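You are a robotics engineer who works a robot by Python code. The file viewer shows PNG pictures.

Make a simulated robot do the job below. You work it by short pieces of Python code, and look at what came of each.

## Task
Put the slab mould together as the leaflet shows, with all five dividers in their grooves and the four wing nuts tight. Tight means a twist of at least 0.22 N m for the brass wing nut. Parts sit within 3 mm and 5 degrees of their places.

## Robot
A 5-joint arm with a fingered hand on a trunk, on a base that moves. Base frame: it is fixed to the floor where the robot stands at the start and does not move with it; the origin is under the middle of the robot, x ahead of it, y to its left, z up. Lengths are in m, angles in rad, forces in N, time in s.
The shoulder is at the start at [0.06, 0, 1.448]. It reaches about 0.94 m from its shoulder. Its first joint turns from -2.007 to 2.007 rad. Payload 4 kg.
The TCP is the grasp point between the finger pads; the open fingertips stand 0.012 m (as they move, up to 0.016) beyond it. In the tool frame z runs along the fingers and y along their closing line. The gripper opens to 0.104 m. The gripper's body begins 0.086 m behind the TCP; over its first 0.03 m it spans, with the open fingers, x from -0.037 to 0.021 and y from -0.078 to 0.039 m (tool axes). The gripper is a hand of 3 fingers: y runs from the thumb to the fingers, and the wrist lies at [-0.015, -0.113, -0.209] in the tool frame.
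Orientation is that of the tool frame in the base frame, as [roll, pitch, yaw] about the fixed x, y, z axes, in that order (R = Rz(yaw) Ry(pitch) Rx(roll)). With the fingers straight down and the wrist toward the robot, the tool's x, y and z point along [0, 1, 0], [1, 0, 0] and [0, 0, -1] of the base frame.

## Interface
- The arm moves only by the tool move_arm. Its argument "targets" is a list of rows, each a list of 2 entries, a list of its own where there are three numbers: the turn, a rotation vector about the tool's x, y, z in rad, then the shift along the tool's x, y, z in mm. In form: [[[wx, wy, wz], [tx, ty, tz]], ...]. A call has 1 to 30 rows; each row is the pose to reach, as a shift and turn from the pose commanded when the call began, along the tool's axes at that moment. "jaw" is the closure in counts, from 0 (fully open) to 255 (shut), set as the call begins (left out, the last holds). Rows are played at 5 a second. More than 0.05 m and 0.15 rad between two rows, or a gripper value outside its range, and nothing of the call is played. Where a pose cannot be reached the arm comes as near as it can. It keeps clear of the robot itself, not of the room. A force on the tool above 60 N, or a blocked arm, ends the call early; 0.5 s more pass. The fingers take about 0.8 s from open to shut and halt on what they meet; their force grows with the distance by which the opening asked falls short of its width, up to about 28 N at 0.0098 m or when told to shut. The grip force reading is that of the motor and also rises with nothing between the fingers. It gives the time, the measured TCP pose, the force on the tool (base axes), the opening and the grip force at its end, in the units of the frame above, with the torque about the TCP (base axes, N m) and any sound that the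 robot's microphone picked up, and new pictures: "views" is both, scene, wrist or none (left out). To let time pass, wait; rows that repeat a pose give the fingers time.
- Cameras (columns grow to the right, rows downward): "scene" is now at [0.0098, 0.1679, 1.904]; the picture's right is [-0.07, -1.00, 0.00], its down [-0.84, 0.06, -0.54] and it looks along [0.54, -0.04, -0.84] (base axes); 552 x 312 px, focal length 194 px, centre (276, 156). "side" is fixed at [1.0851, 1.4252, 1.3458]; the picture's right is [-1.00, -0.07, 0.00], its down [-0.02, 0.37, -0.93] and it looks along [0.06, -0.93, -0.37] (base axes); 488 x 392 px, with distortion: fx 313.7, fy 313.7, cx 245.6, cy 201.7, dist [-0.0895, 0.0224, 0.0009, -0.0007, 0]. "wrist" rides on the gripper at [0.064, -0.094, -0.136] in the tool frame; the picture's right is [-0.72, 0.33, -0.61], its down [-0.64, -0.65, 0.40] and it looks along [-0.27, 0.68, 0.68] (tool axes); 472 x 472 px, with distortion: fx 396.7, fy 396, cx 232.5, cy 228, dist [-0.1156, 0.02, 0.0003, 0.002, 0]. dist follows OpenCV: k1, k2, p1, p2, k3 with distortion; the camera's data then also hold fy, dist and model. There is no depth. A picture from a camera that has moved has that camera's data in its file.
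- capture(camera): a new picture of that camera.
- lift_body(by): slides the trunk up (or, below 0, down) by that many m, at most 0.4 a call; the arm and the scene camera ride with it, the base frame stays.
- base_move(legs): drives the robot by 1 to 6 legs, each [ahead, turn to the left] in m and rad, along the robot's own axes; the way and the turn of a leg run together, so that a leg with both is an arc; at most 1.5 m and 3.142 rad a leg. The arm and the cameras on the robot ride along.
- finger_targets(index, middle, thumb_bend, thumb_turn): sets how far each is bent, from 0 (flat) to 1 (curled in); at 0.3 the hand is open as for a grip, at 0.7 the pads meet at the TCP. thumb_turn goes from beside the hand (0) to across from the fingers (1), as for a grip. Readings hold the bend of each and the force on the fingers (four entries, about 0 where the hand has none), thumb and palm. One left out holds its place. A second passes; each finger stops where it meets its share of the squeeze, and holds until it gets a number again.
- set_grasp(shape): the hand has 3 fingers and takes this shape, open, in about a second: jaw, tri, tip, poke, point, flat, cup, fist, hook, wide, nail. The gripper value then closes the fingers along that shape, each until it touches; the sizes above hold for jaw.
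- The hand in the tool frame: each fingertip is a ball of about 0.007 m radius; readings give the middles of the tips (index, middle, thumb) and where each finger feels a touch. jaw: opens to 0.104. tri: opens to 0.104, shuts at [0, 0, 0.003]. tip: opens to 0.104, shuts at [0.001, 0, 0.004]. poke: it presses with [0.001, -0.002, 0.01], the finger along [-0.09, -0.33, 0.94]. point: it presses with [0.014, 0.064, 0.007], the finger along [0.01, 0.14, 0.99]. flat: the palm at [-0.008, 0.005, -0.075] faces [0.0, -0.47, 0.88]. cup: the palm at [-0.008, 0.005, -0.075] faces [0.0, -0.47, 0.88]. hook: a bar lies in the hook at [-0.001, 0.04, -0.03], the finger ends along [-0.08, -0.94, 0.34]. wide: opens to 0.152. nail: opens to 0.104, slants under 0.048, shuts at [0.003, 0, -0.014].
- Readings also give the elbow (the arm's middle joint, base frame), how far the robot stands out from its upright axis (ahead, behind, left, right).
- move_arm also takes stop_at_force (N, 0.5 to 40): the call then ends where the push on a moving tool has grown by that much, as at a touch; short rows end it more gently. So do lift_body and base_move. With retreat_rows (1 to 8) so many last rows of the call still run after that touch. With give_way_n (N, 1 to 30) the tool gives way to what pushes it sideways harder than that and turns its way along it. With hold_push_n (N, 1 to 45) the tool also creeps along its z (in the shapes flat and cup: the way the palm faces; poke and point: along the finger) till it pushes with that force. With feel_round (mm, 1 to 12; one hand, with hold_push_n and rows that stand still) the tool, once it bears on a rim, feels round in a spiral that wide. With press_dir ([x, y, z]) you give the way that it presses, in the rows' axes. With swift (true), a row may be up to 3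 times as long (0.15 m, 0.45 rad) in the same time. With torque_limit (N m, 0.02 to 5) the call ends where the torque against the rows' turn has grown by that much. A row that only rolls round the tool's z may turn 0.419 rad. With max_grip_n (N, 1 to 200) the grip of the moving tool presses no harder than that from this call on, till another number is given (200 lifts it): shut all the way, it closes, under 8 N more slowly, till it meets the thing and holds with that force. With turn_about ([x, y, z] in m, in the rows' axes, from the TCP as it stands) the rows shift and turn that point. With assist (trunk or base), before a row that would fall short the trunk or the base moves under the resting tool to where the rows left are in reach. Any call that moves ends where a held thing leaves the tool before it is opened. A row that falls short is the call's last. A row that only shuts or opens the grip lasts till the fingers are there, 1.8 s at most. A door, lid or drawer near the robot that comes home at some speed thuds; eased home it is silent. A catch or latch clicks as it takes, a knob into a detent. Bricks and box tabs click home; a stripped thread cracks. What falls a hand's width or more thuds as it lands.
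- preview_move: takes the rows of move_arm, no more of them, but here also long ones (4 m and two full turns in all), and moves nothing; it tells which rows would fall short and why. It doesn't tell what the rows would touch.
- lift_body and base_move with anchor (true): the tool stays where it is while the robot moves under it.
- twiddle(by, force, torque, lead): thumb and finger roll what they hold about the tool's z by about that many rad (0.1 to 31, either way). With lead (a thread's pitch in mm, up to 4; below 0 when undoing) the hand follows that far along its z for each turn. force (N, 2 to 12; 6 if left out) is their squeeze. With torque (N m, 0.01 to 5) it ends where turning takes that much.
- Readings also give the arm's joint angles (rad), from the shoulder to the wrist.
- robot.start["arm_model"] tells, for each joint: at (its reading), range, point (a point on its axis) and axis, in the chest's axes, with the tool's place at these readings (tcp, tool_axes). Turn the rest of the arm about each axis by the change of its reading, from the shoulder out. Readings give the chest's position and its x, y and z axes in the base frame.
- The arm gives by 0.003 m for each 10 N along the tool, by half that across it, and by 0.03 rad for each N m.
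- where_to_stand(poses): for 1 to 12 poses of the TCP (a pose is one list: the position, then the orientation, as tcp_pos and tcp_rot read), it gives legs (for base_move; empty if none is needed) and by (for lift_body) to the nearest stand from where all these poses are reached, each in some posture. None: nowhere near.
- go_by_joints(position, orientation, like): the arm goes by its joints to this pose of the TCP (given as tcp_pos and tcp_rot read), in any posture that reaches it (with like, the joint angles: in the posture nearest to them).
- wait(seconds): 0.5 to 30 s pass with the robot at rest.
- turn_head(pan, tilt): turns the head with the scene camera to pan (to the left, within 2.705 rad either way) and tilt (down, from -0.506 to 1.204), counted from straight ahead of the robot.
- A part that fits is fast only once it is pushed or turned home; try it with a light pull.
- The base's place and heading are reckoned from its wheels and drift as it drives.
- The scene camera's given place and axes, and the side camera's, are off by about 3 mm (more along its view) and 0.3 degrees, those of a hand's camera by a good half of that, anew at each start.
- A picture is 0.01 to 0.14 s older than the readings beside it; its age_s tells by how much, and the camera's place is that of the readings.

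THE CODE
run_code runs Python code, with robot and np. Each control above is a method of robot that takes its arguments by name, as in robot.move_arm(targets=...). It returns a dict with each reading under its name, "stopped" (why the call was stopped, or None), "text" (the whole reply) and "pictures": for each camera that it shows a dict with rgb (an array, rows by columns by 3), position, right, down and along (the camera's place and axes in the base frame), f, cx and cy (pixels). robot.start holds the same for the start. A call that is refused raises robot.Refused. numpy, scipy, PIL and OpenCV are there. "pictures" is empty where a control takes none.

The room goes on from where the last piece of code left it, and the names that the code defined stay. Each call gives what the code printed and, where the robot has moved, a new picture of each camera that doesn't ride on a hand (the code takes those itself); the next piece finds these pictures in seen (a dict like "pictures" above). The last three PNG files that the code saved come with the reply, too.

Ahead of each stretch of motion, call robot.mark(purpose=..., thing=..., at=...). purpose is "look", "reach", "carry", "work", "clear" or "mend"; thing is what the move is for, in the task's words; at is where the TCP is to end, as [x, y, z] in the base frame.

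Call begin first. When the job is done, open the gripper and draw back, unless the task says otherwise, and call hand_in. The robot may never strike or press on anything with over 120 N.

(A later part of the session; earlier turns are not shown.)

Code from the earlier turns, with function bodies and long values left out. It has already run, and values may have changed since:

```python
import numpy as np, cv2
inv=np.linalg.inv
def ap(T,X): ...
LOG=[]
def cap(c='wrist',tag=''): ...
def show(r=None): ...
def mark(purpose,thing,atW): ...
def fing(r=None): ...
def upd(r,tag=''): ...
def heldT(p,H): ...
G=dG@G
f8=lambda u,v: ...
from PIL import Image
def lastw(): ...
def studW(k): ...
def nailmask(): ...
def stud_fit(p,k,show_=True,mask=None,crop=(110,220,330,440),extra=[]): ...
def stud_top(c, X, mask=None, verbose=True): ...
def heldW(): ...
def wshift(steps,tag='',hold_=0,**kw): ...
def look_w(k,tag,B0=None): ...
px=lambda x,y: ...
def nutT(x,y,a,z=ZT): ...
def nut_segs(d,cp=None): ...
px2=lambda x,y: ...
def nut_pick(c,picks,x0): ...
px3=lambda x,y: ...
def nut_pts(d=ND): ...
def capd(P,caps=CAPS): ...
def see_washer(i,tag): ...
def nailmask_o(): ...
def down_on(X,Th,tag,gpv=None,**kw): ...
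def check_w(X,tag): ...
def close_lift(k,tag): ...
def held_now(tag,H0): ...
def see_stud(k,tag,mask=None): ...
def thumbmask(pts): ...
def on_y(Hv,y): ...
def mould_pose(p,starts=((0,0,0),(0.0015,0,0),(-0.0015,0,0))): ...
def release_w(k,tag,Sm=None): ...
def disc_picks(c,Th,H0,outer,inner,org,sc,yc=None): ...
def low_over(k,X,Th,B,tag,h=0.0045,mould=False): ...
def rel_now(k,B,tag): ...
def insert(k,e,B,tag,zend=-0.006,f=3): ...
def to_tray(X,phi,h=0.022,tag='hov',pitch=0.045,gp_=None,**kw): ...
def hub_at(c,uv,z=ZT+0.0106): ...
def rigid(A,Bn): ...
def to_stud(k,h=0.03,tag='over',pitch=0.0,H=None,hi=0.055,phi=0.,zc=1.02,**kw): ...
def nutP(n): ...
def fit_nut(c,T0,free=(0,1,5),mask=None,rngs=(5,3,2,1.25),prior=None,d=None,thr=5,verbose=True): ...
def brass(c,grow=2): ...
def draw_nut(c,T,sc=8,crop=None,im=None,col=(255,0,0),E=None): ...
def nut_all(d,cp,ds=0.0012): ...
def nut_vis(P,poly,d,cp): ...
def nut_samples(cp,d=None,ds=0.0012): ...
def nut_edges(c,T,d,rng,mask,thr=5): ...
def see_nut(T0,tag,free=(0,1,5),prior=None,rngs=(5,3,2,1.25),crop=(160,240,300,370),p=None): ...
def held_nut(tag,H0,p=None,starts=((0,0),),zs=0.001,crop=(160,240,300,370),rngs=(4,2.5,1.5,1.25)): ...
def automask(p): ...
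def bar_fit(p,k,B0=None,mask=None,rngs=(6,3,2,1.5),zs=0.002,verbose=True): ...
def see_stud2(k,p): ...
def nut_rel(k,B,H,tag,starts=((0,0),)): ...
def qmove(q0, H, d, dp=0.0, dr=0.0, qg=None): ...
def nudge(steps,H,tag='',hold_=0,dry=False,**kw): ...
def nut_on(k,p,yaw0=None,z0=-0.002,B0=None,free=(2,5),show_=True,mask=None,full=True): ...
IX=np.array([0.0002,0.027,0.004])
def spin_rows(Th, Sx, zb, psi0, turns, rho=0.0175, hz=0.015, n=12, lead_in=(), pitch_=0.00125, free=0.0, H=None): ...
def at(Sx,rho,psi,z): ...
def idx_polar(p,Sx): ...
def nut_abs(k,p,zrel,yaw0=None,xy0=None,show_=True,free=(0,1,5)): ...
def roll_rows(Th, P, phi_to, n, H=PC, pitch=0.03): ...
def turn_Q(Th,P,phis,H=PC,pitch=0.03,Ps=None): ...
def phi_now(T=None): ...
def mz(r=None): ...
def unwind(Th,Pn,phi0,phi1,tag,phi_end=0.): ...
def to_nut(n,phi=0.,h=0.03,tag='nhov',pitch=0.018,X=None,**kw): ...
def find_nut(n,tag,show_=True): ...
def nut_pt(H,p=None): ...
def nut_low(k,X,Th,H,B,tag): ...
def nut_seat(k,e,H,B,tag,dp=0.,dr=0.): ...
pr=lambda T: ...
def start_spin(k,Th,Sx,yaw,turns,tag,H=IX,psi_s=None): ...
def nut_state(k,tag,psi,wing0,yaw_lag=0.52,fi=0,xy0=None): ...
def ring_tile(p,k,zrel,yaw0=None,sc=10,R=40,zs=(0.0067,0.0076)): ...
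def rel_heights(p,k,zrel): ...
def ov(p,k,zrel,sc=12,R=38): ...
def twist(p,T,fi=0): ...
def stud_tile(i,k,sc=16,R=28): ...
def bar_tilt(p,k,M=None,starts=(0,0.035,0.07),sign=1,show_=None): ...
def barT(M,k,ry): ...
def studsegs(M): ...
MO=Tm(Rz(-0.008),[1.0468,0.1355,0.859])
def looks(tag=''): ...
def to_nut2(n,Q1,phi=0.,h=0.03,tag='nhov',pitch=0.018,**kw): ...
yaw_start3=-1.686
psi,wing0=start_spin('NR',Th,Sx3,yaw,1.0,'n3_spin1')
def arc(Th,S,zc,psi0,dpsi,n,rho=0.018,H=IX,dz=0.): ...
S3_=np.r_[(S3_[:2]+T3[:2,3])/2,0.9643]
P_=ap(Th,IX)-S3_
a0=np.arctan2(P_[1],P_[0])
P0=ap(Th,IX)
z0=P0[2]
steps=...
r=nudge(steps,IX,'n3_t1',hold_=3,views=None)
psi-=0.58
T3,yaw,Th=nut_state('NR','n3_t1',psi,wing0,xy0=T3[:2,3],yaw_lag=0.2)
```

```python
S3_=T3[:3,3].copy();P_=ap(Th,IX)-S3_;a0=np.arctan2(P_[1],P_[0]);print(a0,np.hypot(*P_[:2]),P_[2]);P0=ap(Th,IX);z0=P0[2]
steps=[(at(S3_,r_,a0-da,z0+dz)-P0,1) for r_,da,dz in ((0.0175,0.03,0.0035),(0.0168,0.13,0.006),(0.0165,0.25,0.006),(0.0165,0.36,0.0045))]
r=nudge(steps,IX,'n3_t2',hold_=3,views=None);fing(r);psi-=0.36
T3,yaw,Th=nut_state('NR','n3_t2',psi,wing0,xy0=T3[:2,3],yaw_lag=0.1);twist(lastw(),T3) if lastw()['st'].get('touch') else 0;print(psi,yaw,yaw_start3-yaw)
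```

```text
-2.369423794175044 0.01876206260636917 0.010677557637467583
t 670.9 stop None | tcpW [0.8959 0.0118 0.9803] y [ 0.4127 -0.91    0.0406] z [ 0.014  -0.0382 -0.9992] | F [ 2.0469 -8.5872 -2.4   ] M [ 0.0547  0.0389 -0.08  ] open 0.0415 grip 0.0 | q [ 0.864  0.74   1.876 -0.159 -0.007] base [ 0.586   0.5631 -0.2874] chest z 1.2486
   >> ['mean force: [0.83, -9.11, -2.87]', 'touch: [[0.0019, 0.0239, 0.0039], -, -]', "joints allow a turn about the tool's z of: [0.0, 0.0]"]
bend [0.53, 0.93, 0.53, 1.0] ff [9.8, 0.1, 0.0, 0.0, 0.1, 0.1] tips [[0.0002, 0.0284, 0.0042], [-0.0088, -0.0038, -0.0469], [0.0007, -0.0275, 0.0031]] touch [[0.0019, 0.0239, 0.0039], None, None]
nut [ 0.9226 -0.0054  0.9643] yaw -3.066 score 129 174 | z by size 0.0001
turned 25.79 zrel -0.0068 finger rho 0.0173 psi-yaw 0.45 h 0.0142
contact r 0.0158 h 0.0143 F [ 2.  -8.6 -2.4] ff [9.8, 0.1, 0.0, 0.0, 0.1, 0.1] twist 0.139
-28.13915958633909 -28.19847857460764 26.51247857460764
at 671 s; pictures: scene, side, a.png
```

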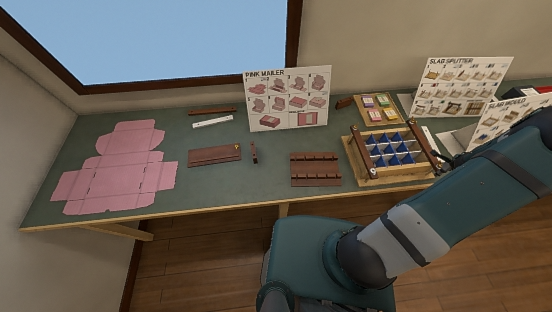

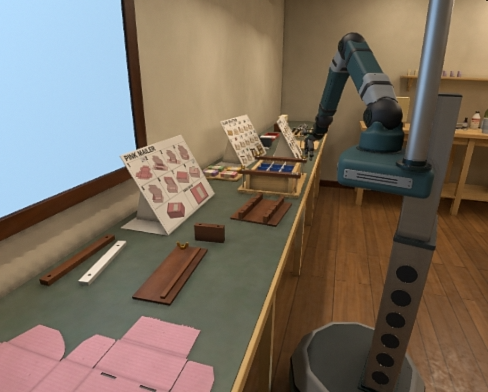

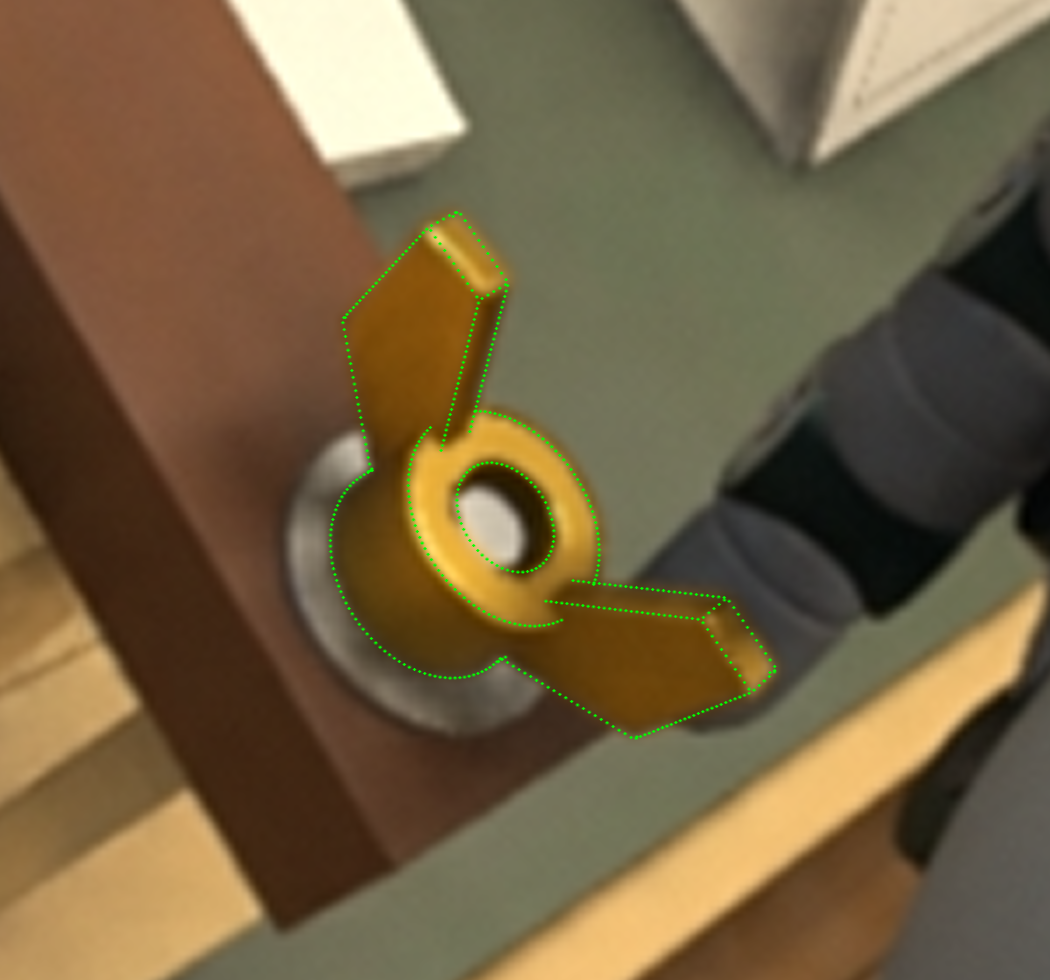

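```python
S3_=T3[:3,3].copy();P_=ap(Th,IX)-S3_;a0=np.arctan2(P_[1],P_[0]);print(a0,np.hypot(*P_[:2]),P_[2]);P0=ap(Th,IX);z0=P0[2]
steps=[(at(S3_,r_,a0-da,z0+dz)-P0,1) for r_,da,dz in ((0.0172,0.1,-0.001),(0.0176,0.2,-0.0025),(0.018,0.3,-0.0035),(0.018,0.4,-0.004))]
r=nudge(steps,IX,'n3_t3',hold_=3,views=None);fing(r);psi-=0.4
T3,yaw,Th=nut_state('NR','n3_t3',psi,wing0,xy0=T3[:2,3],yaw_lag=0.05);twist(lastw(),T3) if lastw()['st'].get('touch') else 0;print(psi,yaw,yaw_start3-yaw)
```

```text
-2.698918205206126 0.01723612748756193 0.014314309500935929
t 672.6 stop None | tcpW [0.8941 0.0168 0.9793] y [ 0.4107 -0.9107  0.0446] z [ 0.0165 -0.0415 -0.999 ] | F [  3.302  -12.7435   0.6   ] M [-0.0661 -0.0305 -0.09  ] open 0.0418 grip 0.1 | q [ 0.862  0.733  1.901 -0.183 -0.005] base [ 0.586   0.5631 -0.2874] chest z 1.2486
   >> ['mean force: [0.14, -13.1, 0.94]', 'touch: [[0.0017, 0.0239, 0.0042], -, -]', "joints allow a turn about the tool's z of: [0.0, 0.0]"]
bend [0.54, 0.93, 0.53, 1.0] ff [11.7, 0.0, 0.0, 0.1, 0.0, 0.1] tips [[-0.0015, 0.0283, 0.0036], [-0.0088, -0.0038, -0.0469], [0.0007, -0.0275, 0.0031]] touch [[0.0017, 0.0239, 0.0042], None, None]
nut [ 0.9209 -0.0028  0.9642] yaw 3.020 score 139 175 | z by size -0.0004
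turned 25.99 zrel -0.0069 finger rho 0.0186 psi-yaw 0.52 h 0.0124
contact r 0.0161 h 0.0116 F [  3.3 -12.7   0.6] ff [11.7, 0.0, 0.0, 0.1, 0.0, 0.1] twist 0.210
-28.53915958633909 -28.39572100350572 26.70972100350572
at 673 s; pictures: scene, side, a.png
```

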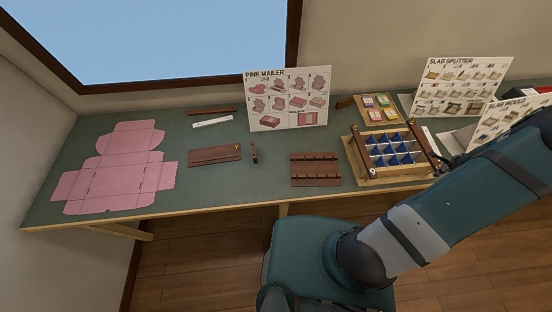

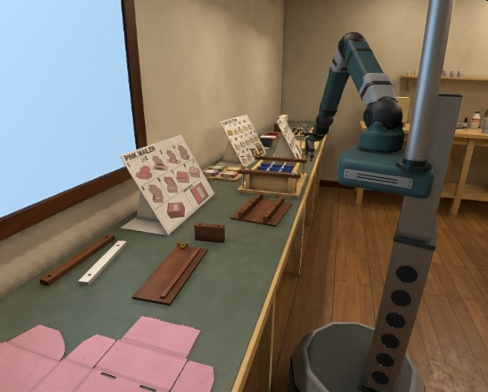

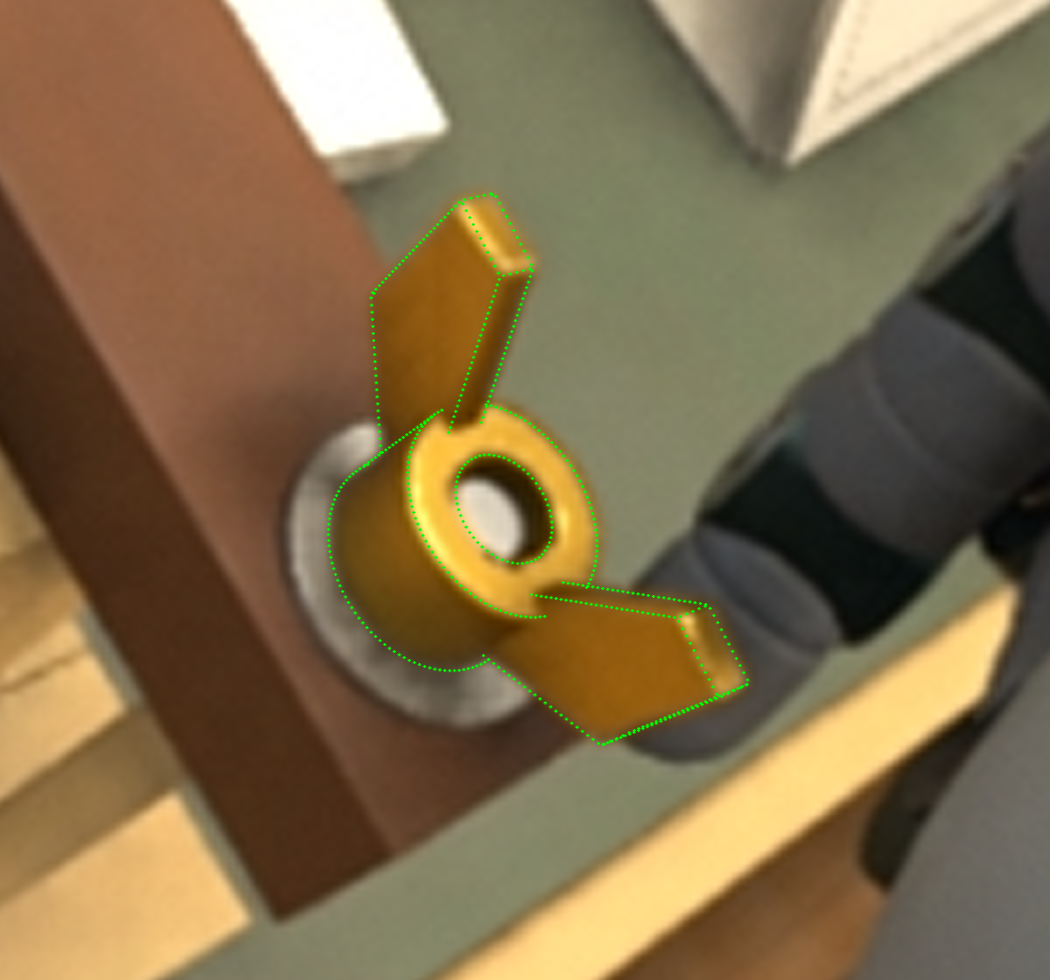

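```python
d=np.array([0.56,0.83,0])
r=nudge([(d*0.002+[0.0005,0,-0.0012],1),(d*0.004+[0.0003,0,-0.002],1),(d*0.0058+[0,0,-0.0025],1)],IX,'n3_t4',hold_=3,views=None);fing(r)
p=cap('wrist','n3_t4');Th=heldT(p,np.eye(4));T3,yaw=nut_abs('NR',p,-0.0069,2.87,T3[:2,3]);twist(p,T3)
```

```text
t 674.4 stop None | tcpW [0.8942 0.0204 0.9782] y [ 0.4171 -0.9078  0.0446] z [ 0.0177 -0.0409 -0.999 ] | F [ -1.6857 -16.456    3.    ] M [-0.0926 -0.0549 -0.23  ] open 0.0414 grip 0.0 | q [ 0.86   0.73   1.913 -0.194 -0.005] base [ 0.586   0.5631 -0.2874] chest z 1.2487
   >> ['mean force: [-4.11, -15.45, 3.82]', 'touch: [[0.002, 0.0251, 0.0034], -, -]', "joints allow a turn about the tool's z of: [0.0, 0.0]"]
bend [0.53, 0.93, 0.53, 1.0] ff [16.1, 0.0, 0.1, 0.0, 0.0, 0.0] tips [[-0.0015, 0.0283, 0.0036], [-0.0088, -0.0038, -0.0469], [0.0007, -0.0275, 0.0031]] touch [[0.002, 0.0251, 0.0034], None, None]
nut [ 0.9217 -0.001   0.9642] yaw 2.870 score 126 171 | z by size -0.0011
contact r 0.0150 h 0.0117 F [ -1.7 -16.5   3. ] ff [16.1, 0.0, 0.1, 0.0, 0.0, 0.0] twist 0.247
at 674 s; pictures: scene, side, a.png
```

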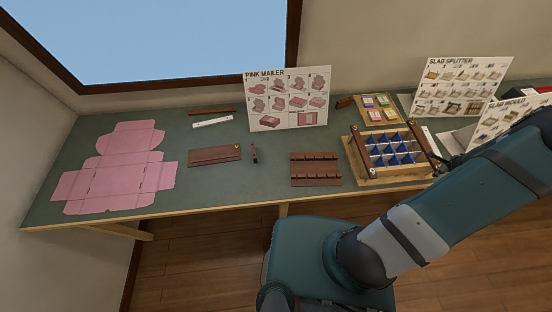

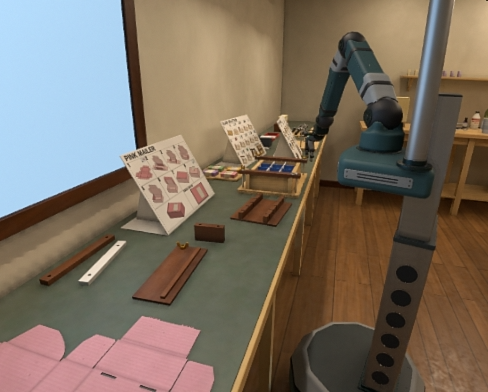

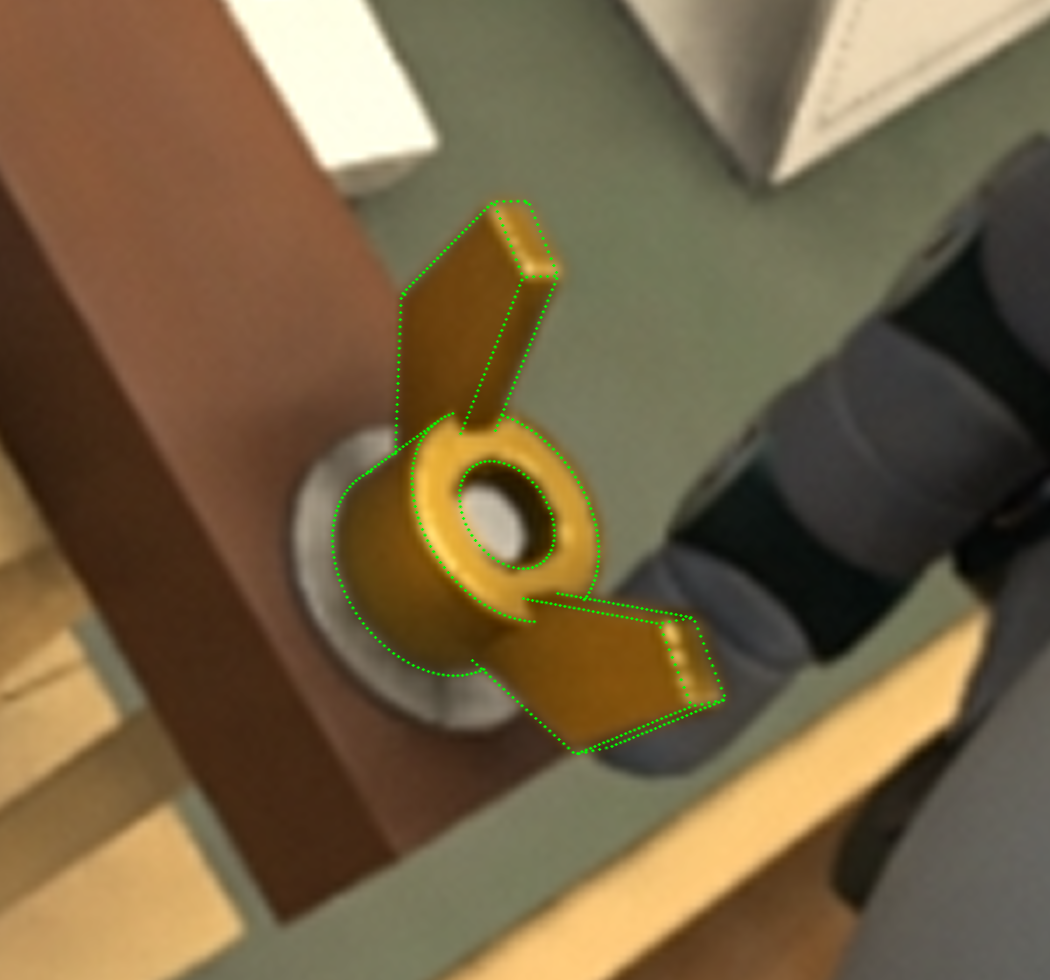

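```python
d=np.array([0.47,0.88,0])
r=nudge([(d*0.0015+[0,0,-0.0012],1),(d*0.0035+[0,0,-0.002],1),(d*0.0052+[0,0,-0.0025],1)],IX,'n3_t5',hold_=3,views=None);fing(r)
p=cap('wrist','n3_t5');Th=heldT(p,np.eye(4));T3,yaw=nut_abs('NR',p,-0.0069,2.75,T3[:2,3]+[0.0005,0.001]);twist(p,T3)
```

```text
t 675.7 stop None | tcpW [0.8936 0.0228 0.9765] y [ 0.4169 -0.9074  0.0526] z [ 0.0219 -0.0478 -0.9986] | F [ -6.7595 -18.9673   6.6   ] M [-0.1877 -0.0293 -0.39  ] open 0.0411 grip 0.0 | q [ 0.855  0.73   1.923 -0.211 -0.003] base [ 0.586   0.5631 -0.2874] chest z 1.2482
   >> ['mean force: [-9.66, -17.01, 6.12]', 'touch: [[0.0031, 0.0245, 0.0047], -, -]', "joints allow a turn about the tool's z of: [0.0, 0.0]"]
bend [0.54, 0.93, 0.53, 1.0] ff [20.7, 0.1, 0.0, 0.0, 0.0, 0.1] tips [[0.0003, 0.0265, 0.0041], [-0.0088, -0.0038, -0.0469], [0.0007, -0.0275, 0.0031]] touch [[0.0031, 0.0245, 0.0047], None, None]
nut [ 0.9204 -0.0008  0.9642] yaw 2.720 score 130 169 | z by size -0.0006
contact r 0.0138 h 0.0099 F [ -6.8 -19.    6.6] ff [20.7, 0.1, 0.0, 0.0, 0.0, 0.1] twist 0.273
at 676 s; pictures: scene, side, a.png
```

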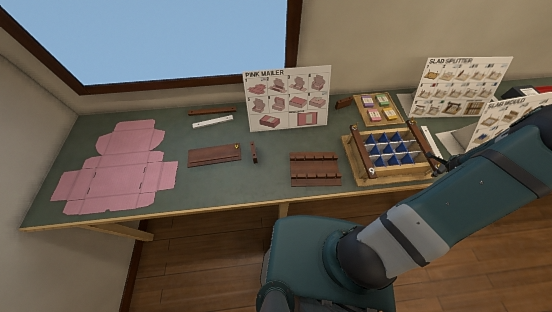

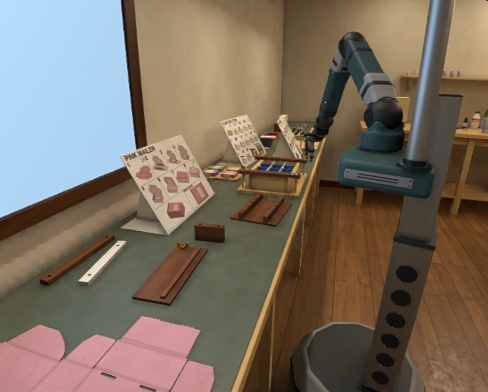

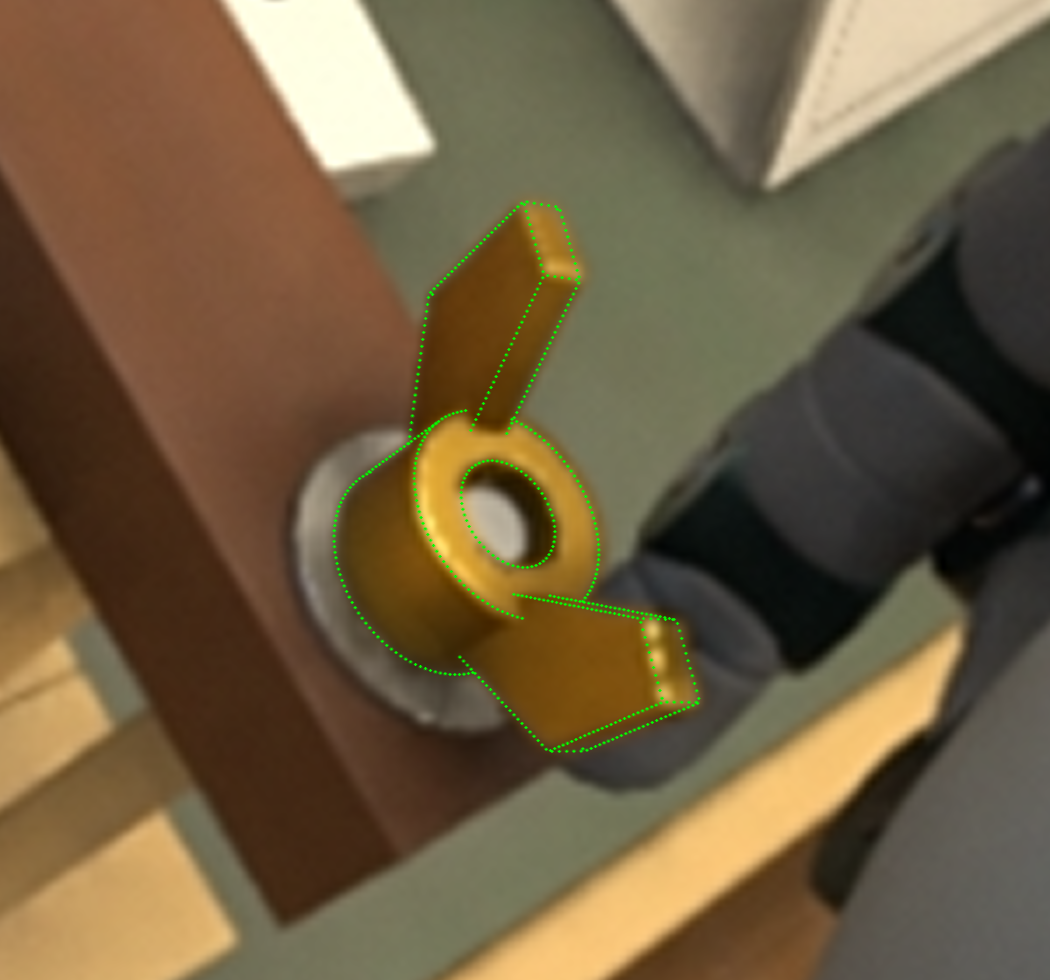

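```python
def twist2(p,T,s=None):
    s=s or p['st'];F=np.array(s.get('mean force',s['wrist_force']));F=G[:3,:3]@F;M=G[:3,:3]@np.array(s['wrist_torque']);d=T[:3,3]-heldT(p,np.eye(4))[:3,3]
    m=M[2]-(d[0]*F[1]-d[1]*F[0]);print('twist by wrist torque %.3f'%m);return m
n_=np.array([np.cos(yaw-np.pi/2),np.sin(yaw-np.pi/2),0]);w_=np.array([np.cos(yaw),np.sin(yaw),0]);z_=np.array([0,0,1.])
steps=[(a*n_*1e-3+b*z_*1e-3+c_*w_*1e-3,1) for a,b,c_ in ((-6,3,0),(-8.5,7,2),(-8,10.5,3.5),(-4,10.5,3.5),(-1,9,3.3),(2,7.5,3),(3.5,7,2.8))]
r=nudge(steps,IX,'n3_t6',hold_=3,views=None);fing(r)
p=cap('wrist','n3_t6');Th=heldT(p,np.eye(4));T3,yaw=nut_abs('NR',p,-0.007,2.6,T3[:2,3]+[0.0005,0.001]);twist(p,T3);twist2(p,T3,r)
```

```text
t 677.9 stop None | tcpW [0.8919 0.0306 0.9793] y [ 0.4144 -0.9093  0.0396] z [ 0.0173 -0.0356 -0.9992] | F [ -9.3069 -11.0654   0.    ] M [-0.0083 -0.0114 -0.34  ] open 0.0406 grip 0.1 | q [ 0.855  0.71   1.944 -0.201  0.   ] base [ 0.586   0.5631 -0.2874] chest z 1.2482
   >> ['mean force: [-10.75, -9.85, -0.26]', 'touch: [[0.0033, 0.0244, 0.0038], -, -]', "joints allow a turn about the tool's z of: [0.0, 0.0]"]
bend [0.55, 0.93, 0.54, 1.0] ff [13.6, 0.1, 0.0, 0.1, 0.0, 0.0] tips [[-0.0008, 0.0258, 0.004], [-0.0088, -0.0038, -0.0469], [0.0007, -0.0275, 0.0031]] touch [[0.0033, 0.0244, 0.0038], None, None]
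nut [ 0.9205 -0.0009  0.9641] yaw 2.909 score 24 37 | z by size 0.0011
contact r 0.0183 h 0.0130 F [ -9.3 -11.1   0. ] ff [13.6, 0.1, 0.0, 0.1, 0.0, 0.0] twist 0.263
twist by wrist torque 0.267
at 678 s; pictures: scene, side, a.png
```

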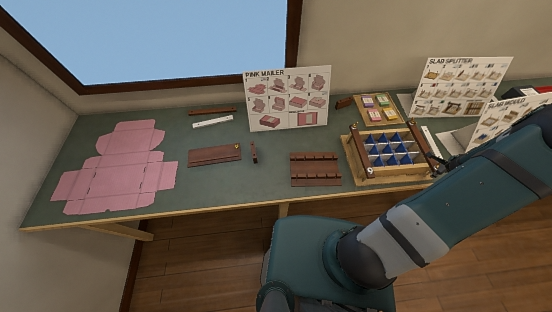

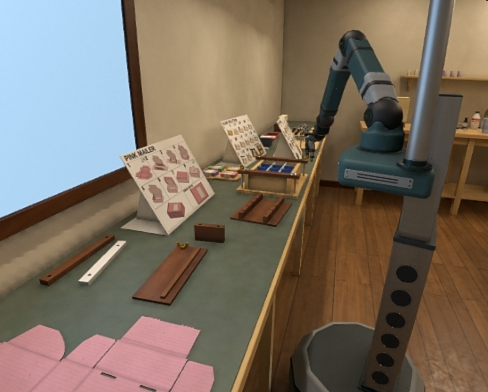

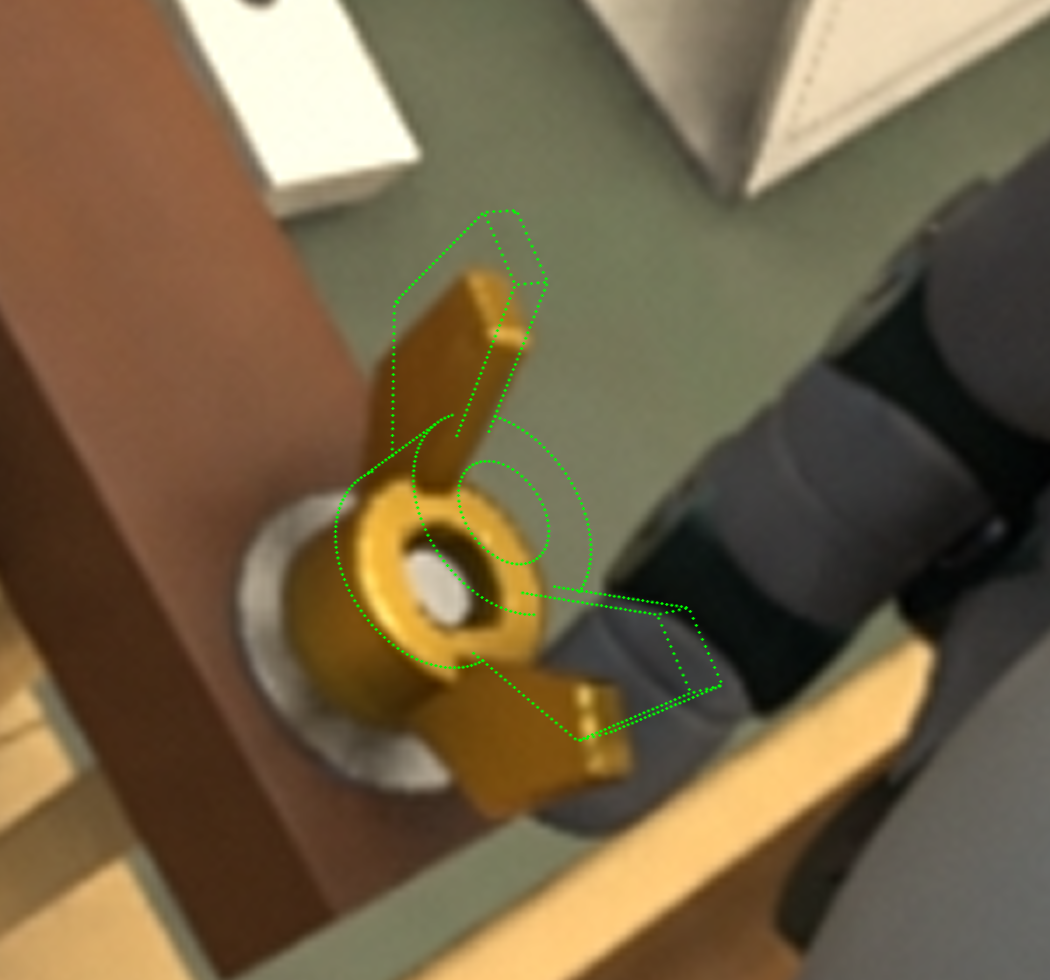

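```python
T3,yaw=nut_abs('NR',p,-0.007,2.7,(0.917,0.006));twist(p,T3);twist2(p,T3,r)
MO_prev=MO.copy()
pc=cap('scene','x');ps=cap('side','x')
Image.fromarray(np.hstack([cv2.resize(ps['rgb'][135:209,228:318],None,fx=10,fy=10,interpolation=cv2.INTER_CUBIC),cv2.resize(pc['rgb'][118:192,338:448],None,fx=10,fy=10,interpolation=cv2.INTER_CUBIC)])).save('c.png')
Image.fromarray(cv2.resize(p['rgb'],None,fx=2,fy=2,interpolation=cv2.INTER_CUBIC)).save('b.png')
import collections
seenb={}
for tag,s in LOG:
    if 'bend' in s and 'fingertips' in s: seenb[(s.get('shape'),tuple(np.round(np.array(s['bend'])*10).astype(int)))]=(s['bend'],s['fingertips'])
for k,v in seenb.items(): print(k[0],v)
```

```text
nut [0.9181 0.0075 0.9641] yaw 2.699 score 124 167 | z by size -0.0009
contact r 0.0130 h 0.0130 F [ -9.3 -11.1   0. ] ff [13.6, 0.1, 0.0, 0.1, 0.0, 0.0] twist 0.159
twist by wrist torque 0.163
jaw ([0.3, 0.3, 0.3, 0.97], [[0.006, 0.0583, 0.0025], [-0.0114, 0.0595, 0.0043], [0.0005, -0.0587, 0.002]])
jaw ([0.5, 0.5, 0.52, 1.0], [[0.0064, 0.0316, 0.0043], [-0.0113, 0.0317, 0.0037], [-0.0006, -0.033, 0.0032]])
jaw ([0.67, 0.66, 0.64, 1.0], [[0.0076, 0.011, 0.0042], [-0.012, 0.0128, 0.0033], [0.0007, -0.0148, 0.003]])
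jaw ([0.64, 0.6, 0.61, 1.0], [[0.0062, 0.0157, 0.003], [-0.0119, 0.02, 0.0043], [-0.0004, -0.0196, 0.0034]])
jaw ([0.66, 0.65, 0.65, 1.0], [[0.006, 0.0132, 0.0045], [-0.0117, 0.013, 0.0043], [0.0, -0.0135, 0.0028]])
jaw ([0.7, 0.7, 0.69, 1.0], [[0.0045, 0.0037, 0.0047], [-0.0116, 0.0068, 0.0039], [-0.0009, -0.0084, 0.0032]])
fingers ([0.6, 0.58, 0.61, 1.0], [[0.0071, 0.0201, 0.0047], [-0.0108, 0.0222, 0.0051], [0.0021, -0.0161, 0.0024]])
tip ([0.3, 0.9, 0.33, 0.98], [[0.0008, 0.0585, 0.0029], [-0.0089, -0.004, -0.0431], [0.0005, -0.0595, 0.0016]])
tip ([0.54, 0.93, 0.53, 1.0], [[0.0003, 0.0265, 0.0041], [-0.0088, -0.0038, -0.0469], [0.0007, -0.0275, 0.0031]])
tip ([0.55, 0.93, 0.57, 1.0], [[0.0001, 0.025, 0.0049], [-0.0089, -0.0039, -0.0478], [0.0, -0.0249, 0.0031]])
tip ([0.65, 0.95, 0.65, 1.0], [[0.007, 0.0121, 0.0042], [-0.0087, -0.0033, -0.0514], [-0.0057, -0.0208, 0.0034]])
fingers ([0.64, 0.96, 0.64, 1.0], [[0.0013, 0.0153, 0.0034], [-0.0081, -0.0036, -0.0514], [0.0009, -0.014, 0.0034]])
nail ([0.32, 0.93, 0.35, 0.98], [[-0.0004, 0.0566, 0.0018], [-0.0083, -0.004, -0.0471], [0.0004, -0.0588, 0.0022]])
nail ([0.71, 0.93, 0.5, 1.0], [[0.0017, 0.0207, -0.0135], [-0.0084, -0.0035, -0.0469], [0.002, -0.0219, -0.0155]])
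nail ([0.73, 0.97, 0.5, 1.0], [[0.0034, 0.0141, -0.0132], [-0.0087, -0.0026, -0.0544], [0.0026, -0.0172, -0.0135]])
nail ([0.75, 0.93, 0.5, 1.0], [[0.0037, 0.0082, -0.0137], [-0.0093, -0.0042, -0.0482], [0.0032, -0.0116, -0.0152]])
tip ([0.33, 0.93, 0.36, 0.98], [[0.0004, 0.0539, 0.0043], [-0.0084, -0.0035, -0.0469], [0.0009, -0.0581, 0.0019]])
tip ([0.67, 1.0, 0.64, 1.0], [[0.0009, 0.0078, 0.0029], [-0.0089, -0.0027, -0.0581], [0.0007, -0.0182, 0.0031]])
tip ([0.53, 0.93, 0.55, 1.0], [[-0.0007, 0.0279, 0.0042], [-0.0089, -0.0039, -0.0478], [-0.0002, -0.0276, 0.0027]])
tip ([0.64, 0.98, 0.66, 1.0], [[0.0014, 0.0122, 0.0045], [-0.0081, -0.0029, -0.0535], [-0.0028, -0.0129, 0.0027]])
tip ([0.66, 1.0, 0.66, 1.0], [[0.0019, 0.0108, 0.0043], [-0.0076, -0.0015, -0.0587], [0.0026, -0.0144, 0.0032]])
tip ([0.55, 0.93, 0.54, 1.0], [[-0.0008, 0.0258, 0.004], [-0.0088, -0.0038, -0.0469], [0.0007, -0.0275, 0.0031]])
at 678 s; pictures: a.png, c.png, b.png
```

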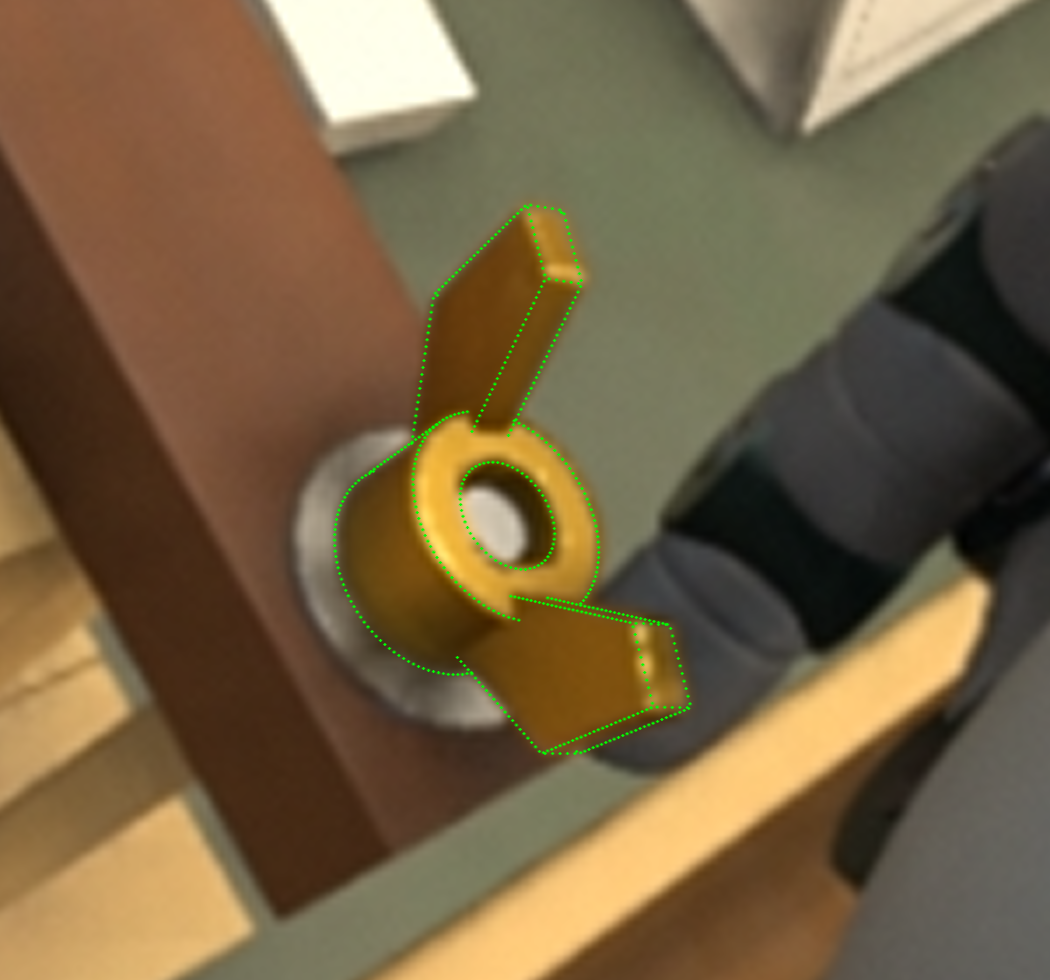

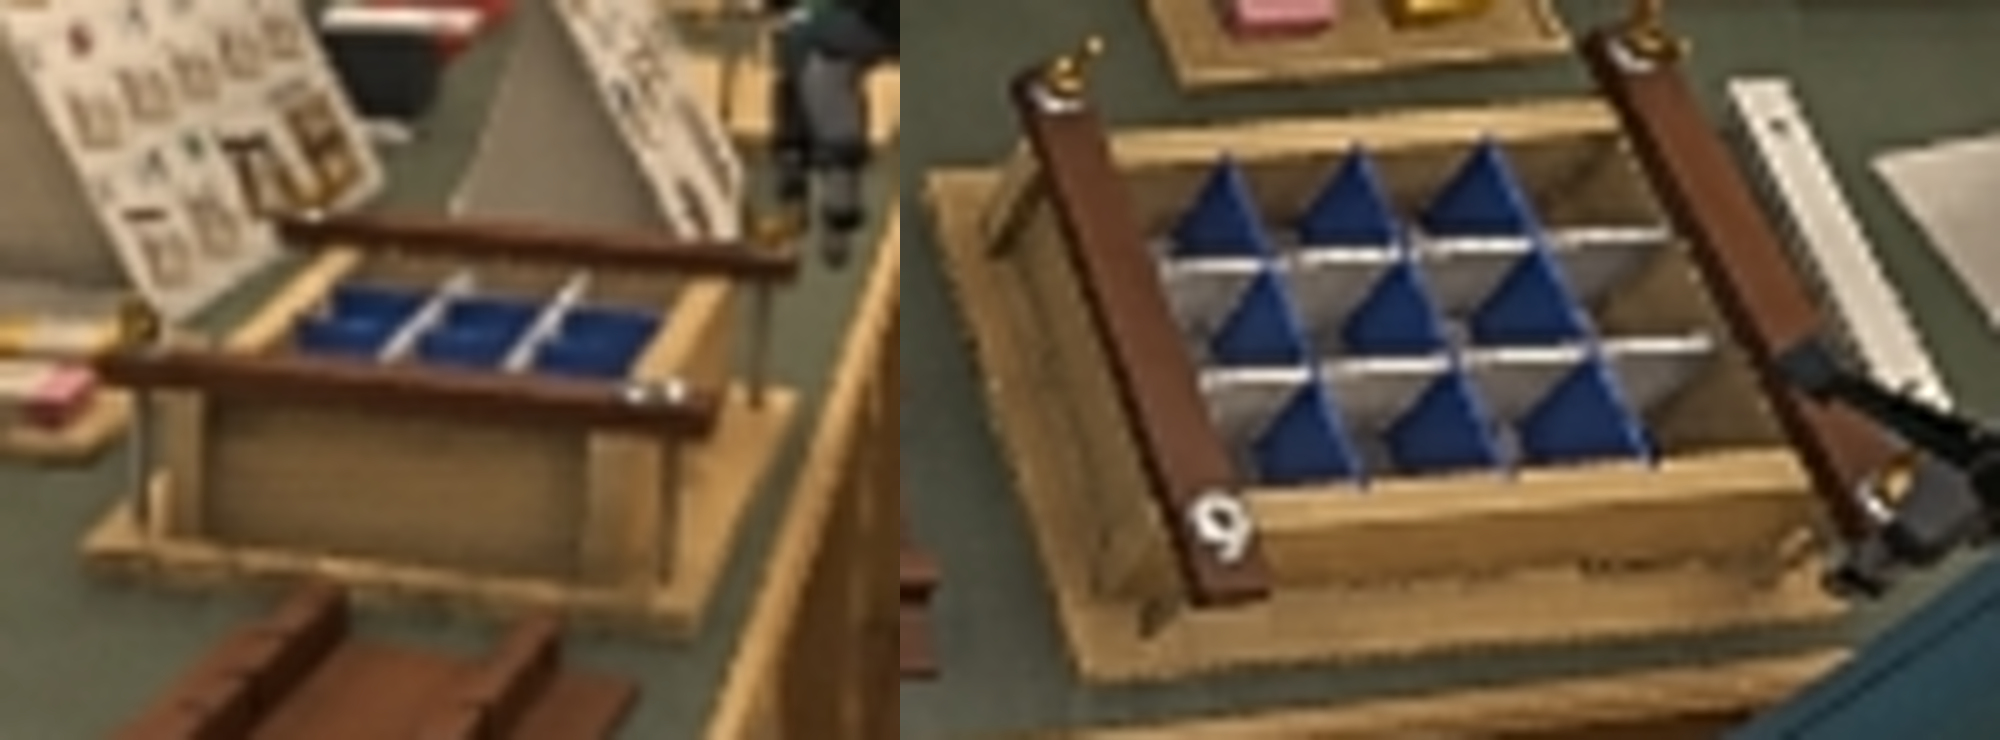

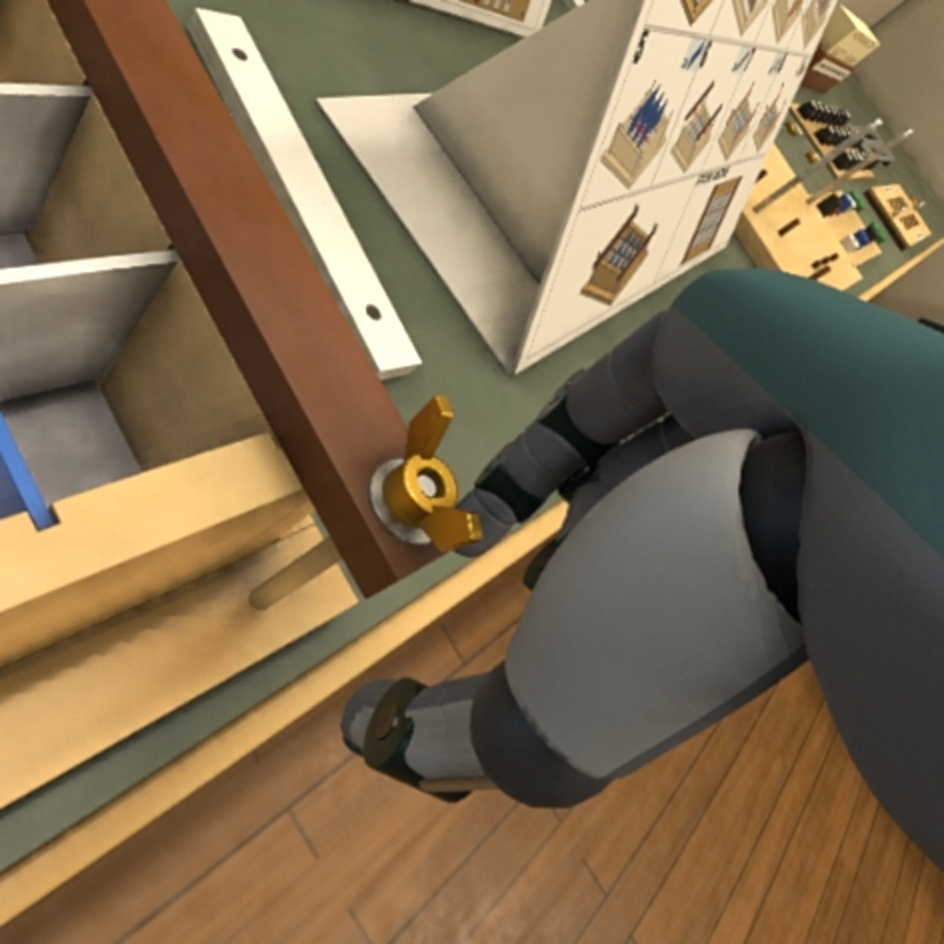

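```python
mark('work','wing nut',Th[:3,3])
r=robot.finger_targets(thumb_turn=0.72);upd(r,'thumb72');show(r);fing(r)
p=cap('wrist','thumb72');Image.fromarray(cv2.resize(p['rgb'],None,fx=2,fy=2,interpolation=cv2.INTER_CUBIC)).save('b.png')
```

```text
t 679.2 stop None | tcpW [0.8914 0.0327 0.9808] y [ 0.4153 -0.9089  0.0376] z [ 0.0156 -0.0342 -0.9993] | F [-8.4408 -6.8821  1.1   ] M [-0.0624  0.0105 -0.26  ] open 0.0448 grip 4.9 | q [ 0.855  0.709  1.948 -0.201  0.   ] base [ 0.586   0.5631 -0.2874] chest z 1.2491
bend [0.52, 0.93, 0.55, 0.94] ff [9.3, 0.0, 0.1, 0.0, 0.1, 0.0] tips [[-0.0024, 0.0287, 0.0046], [-0.0088, -0.0038, -0.0469], [0.0106, -0.0303, 0.0031]] touch [[0.0023, 0.0254, 0.004], None, None]
at 679 s; pictures: scene, side, b.png
```

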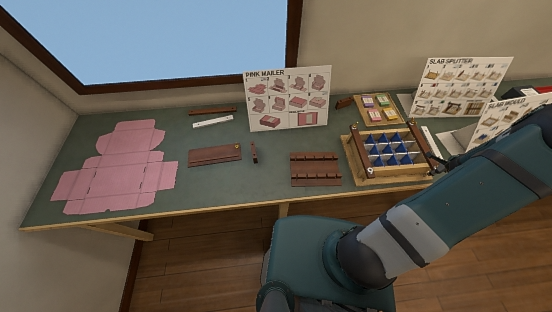

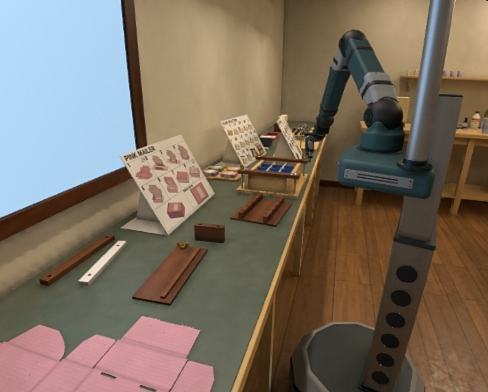

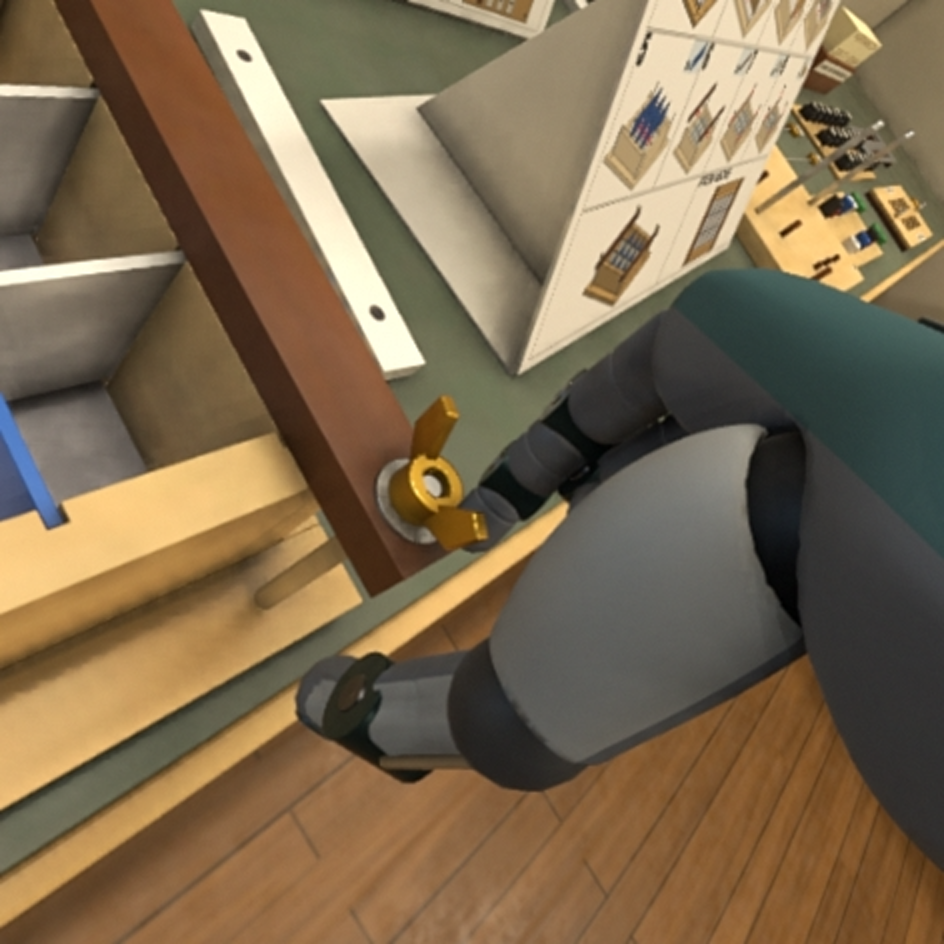

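```python
r=robot.wait(seconds=0.5);upd(r,'thumb72w');show(r);fing(r);print(r['text'])
```

```text
t 679.7 stop None | tcpW [0.8932 0.0334 0.9806] y [ 0.4153 -0.9089  0.0376] z [ 0.0156 -0.0342 -0.9993] | F [-7.4707 -5.314   0.9   ] M [-0.0244  0.0266 -0.24  ] open 0.0468 grip 4.8 | q [ 0.853  0.709  1.95  -0.202  0.   ] base [ 0.586   0.5631 -0.2874] chest z 1.2491
bend [0.51, 0.93, 0.56, 0.93] ff [9.0, 0.0, 0.1, 0.1, 0.1, 0.0] tips [[-0.0024, 0.0302, 0.0038], [-0.0088, -0.0038, -0.0469], [0.0134, -0.0295, 0.0035]] touch [[0.002, 0.0266, 0.0037], None, None]
time_s: 679.7
tcp_pos: [0.8656, -0.1542, 0.9806]
tcp_rot: [3.104, 0.0, 0.274]
wrist_force: [-8.2, -4.1, 0.9]
mean force: [-8.18, -4.6, 1.19]
wrist_torque: [-0.02, 0.03, -0.24]
opening: 0.0468
grip_force: 4.8
shape: fingers
bend: [0.51, 0.93, 0.56, 0.93]
finger forces: [9.0, 0.0, 0.1, 0.1, 0.1, 0.0]
fingertips: [[-0.0024, 0.0302, 0.0038], [-0.0088, -0.0038, -0.0469], [0.0134, -0.0295, 0.0035]]
touch: [[0.002, 0.0266, 0.0037], -, -]
joint angles: [0.853, 0.709, 0.0, 1.95, 0.0, -0.202, 0.0]
elbow: [0.7636, 0.1512, 1.4796]
trunk travel left (down, up): [-0.762, 0.228]
robot x, y, heading: [0.6437, 0.4165, -0.442]
stands out: [0.485, 0.286, 0.326, 0.464]
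chest position: [0.6409, 0.4139, 1.2491]
chest axes: [[0.904, -0.4276, 0.0007], [0.4276, 0.904, 0.0009], [-0.001, -0.0005, 1.0]]
head pan, tilt: [0.15, 1.049]
at 680 s; pictures: scene, side
```

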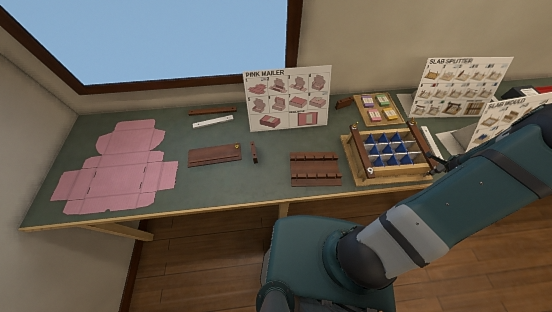

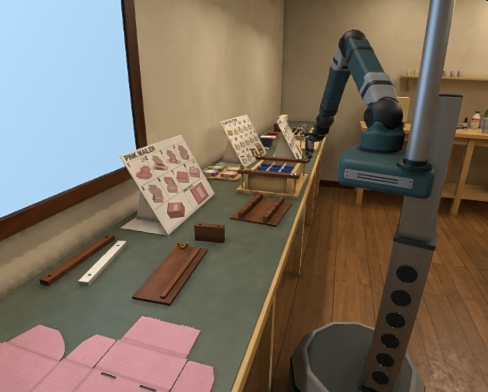

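```python
p=cap('wrist','x');Th=heldT(p,np.eye(4));T3,yaw=nut_abs('NR',p,-0.007,2.7,(0.918,0.0075),show_=False)
CC=np.array([0.016,0,0.003]);S3_=T3[:3,3].copy()
Fw=G[:3,:3]@np.array([-8.2,-4.6,0]);b=Fw/np.linalg.norm(Fw)
d_end=S3_+[0,0,0.036]-ap(Th,CC);print(d_end)
steps=[(b*0.006+[0,0,0.002],1),(b*0.008+[0,0,0.012],1),(b*0.005+d_end*[0.25,0.25,0]+[0,0,0.021],1),(d_end*[0.7,0.7,1],1),(d_end,1)]
r=nudge(steps,CC,'nr_hov',hold_=1,views=None);fing(r)
p=cap('wrist','nr_hov');Th=heldT(p,np.eye(4));T3,yaw=nut_abs('NR',p,-0.007,2.7,S3_[:2]);print(ap(inv(Th),T3[:3,3]))
```

```text
nut [0.9179 0.0078 0.9641] yaw 2.696 score 134 176 | z by size -0.0002
[ 0.0105 -0.0325  0.0223]
t 681.2 stop None | tcpW [0.9079 0.0036 1.003 ] y [ 0.4256 -0.9043  0.0326] z [ 0.0084 -0.032  -0.9995] | F [-0.281 -0.145  1.1  ] M [-0.0426  0.0136  0.05  ] open 0.0449 grip 0.0 | q [ 0.852  0.717  1.827 -0.084 -0.009] base [ 0.586   0.5631 -0.2874] chest z 1.2494
   >> ["joints allow a turn about the tool's z of: [0.0, 0.0]"]
bend [0.53, 0.93, 0.54, 0.9] ff [0.0, 0.0, 0.0, 0.1, 0.0, 0.0] tips [[-0.0018, 0.0274, 0.0037], [-0.0088, -0.0038, -0.0469], [0.0174, -0.0299, 0.0025]] touch None
nut [0.9181 0.0074 0.9641] yaw 2.702 score 92 120 | z by size -0.0004
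[0.0108 0.0003 0.0378]
at 681 s; pictures: scene, side, a.png
```

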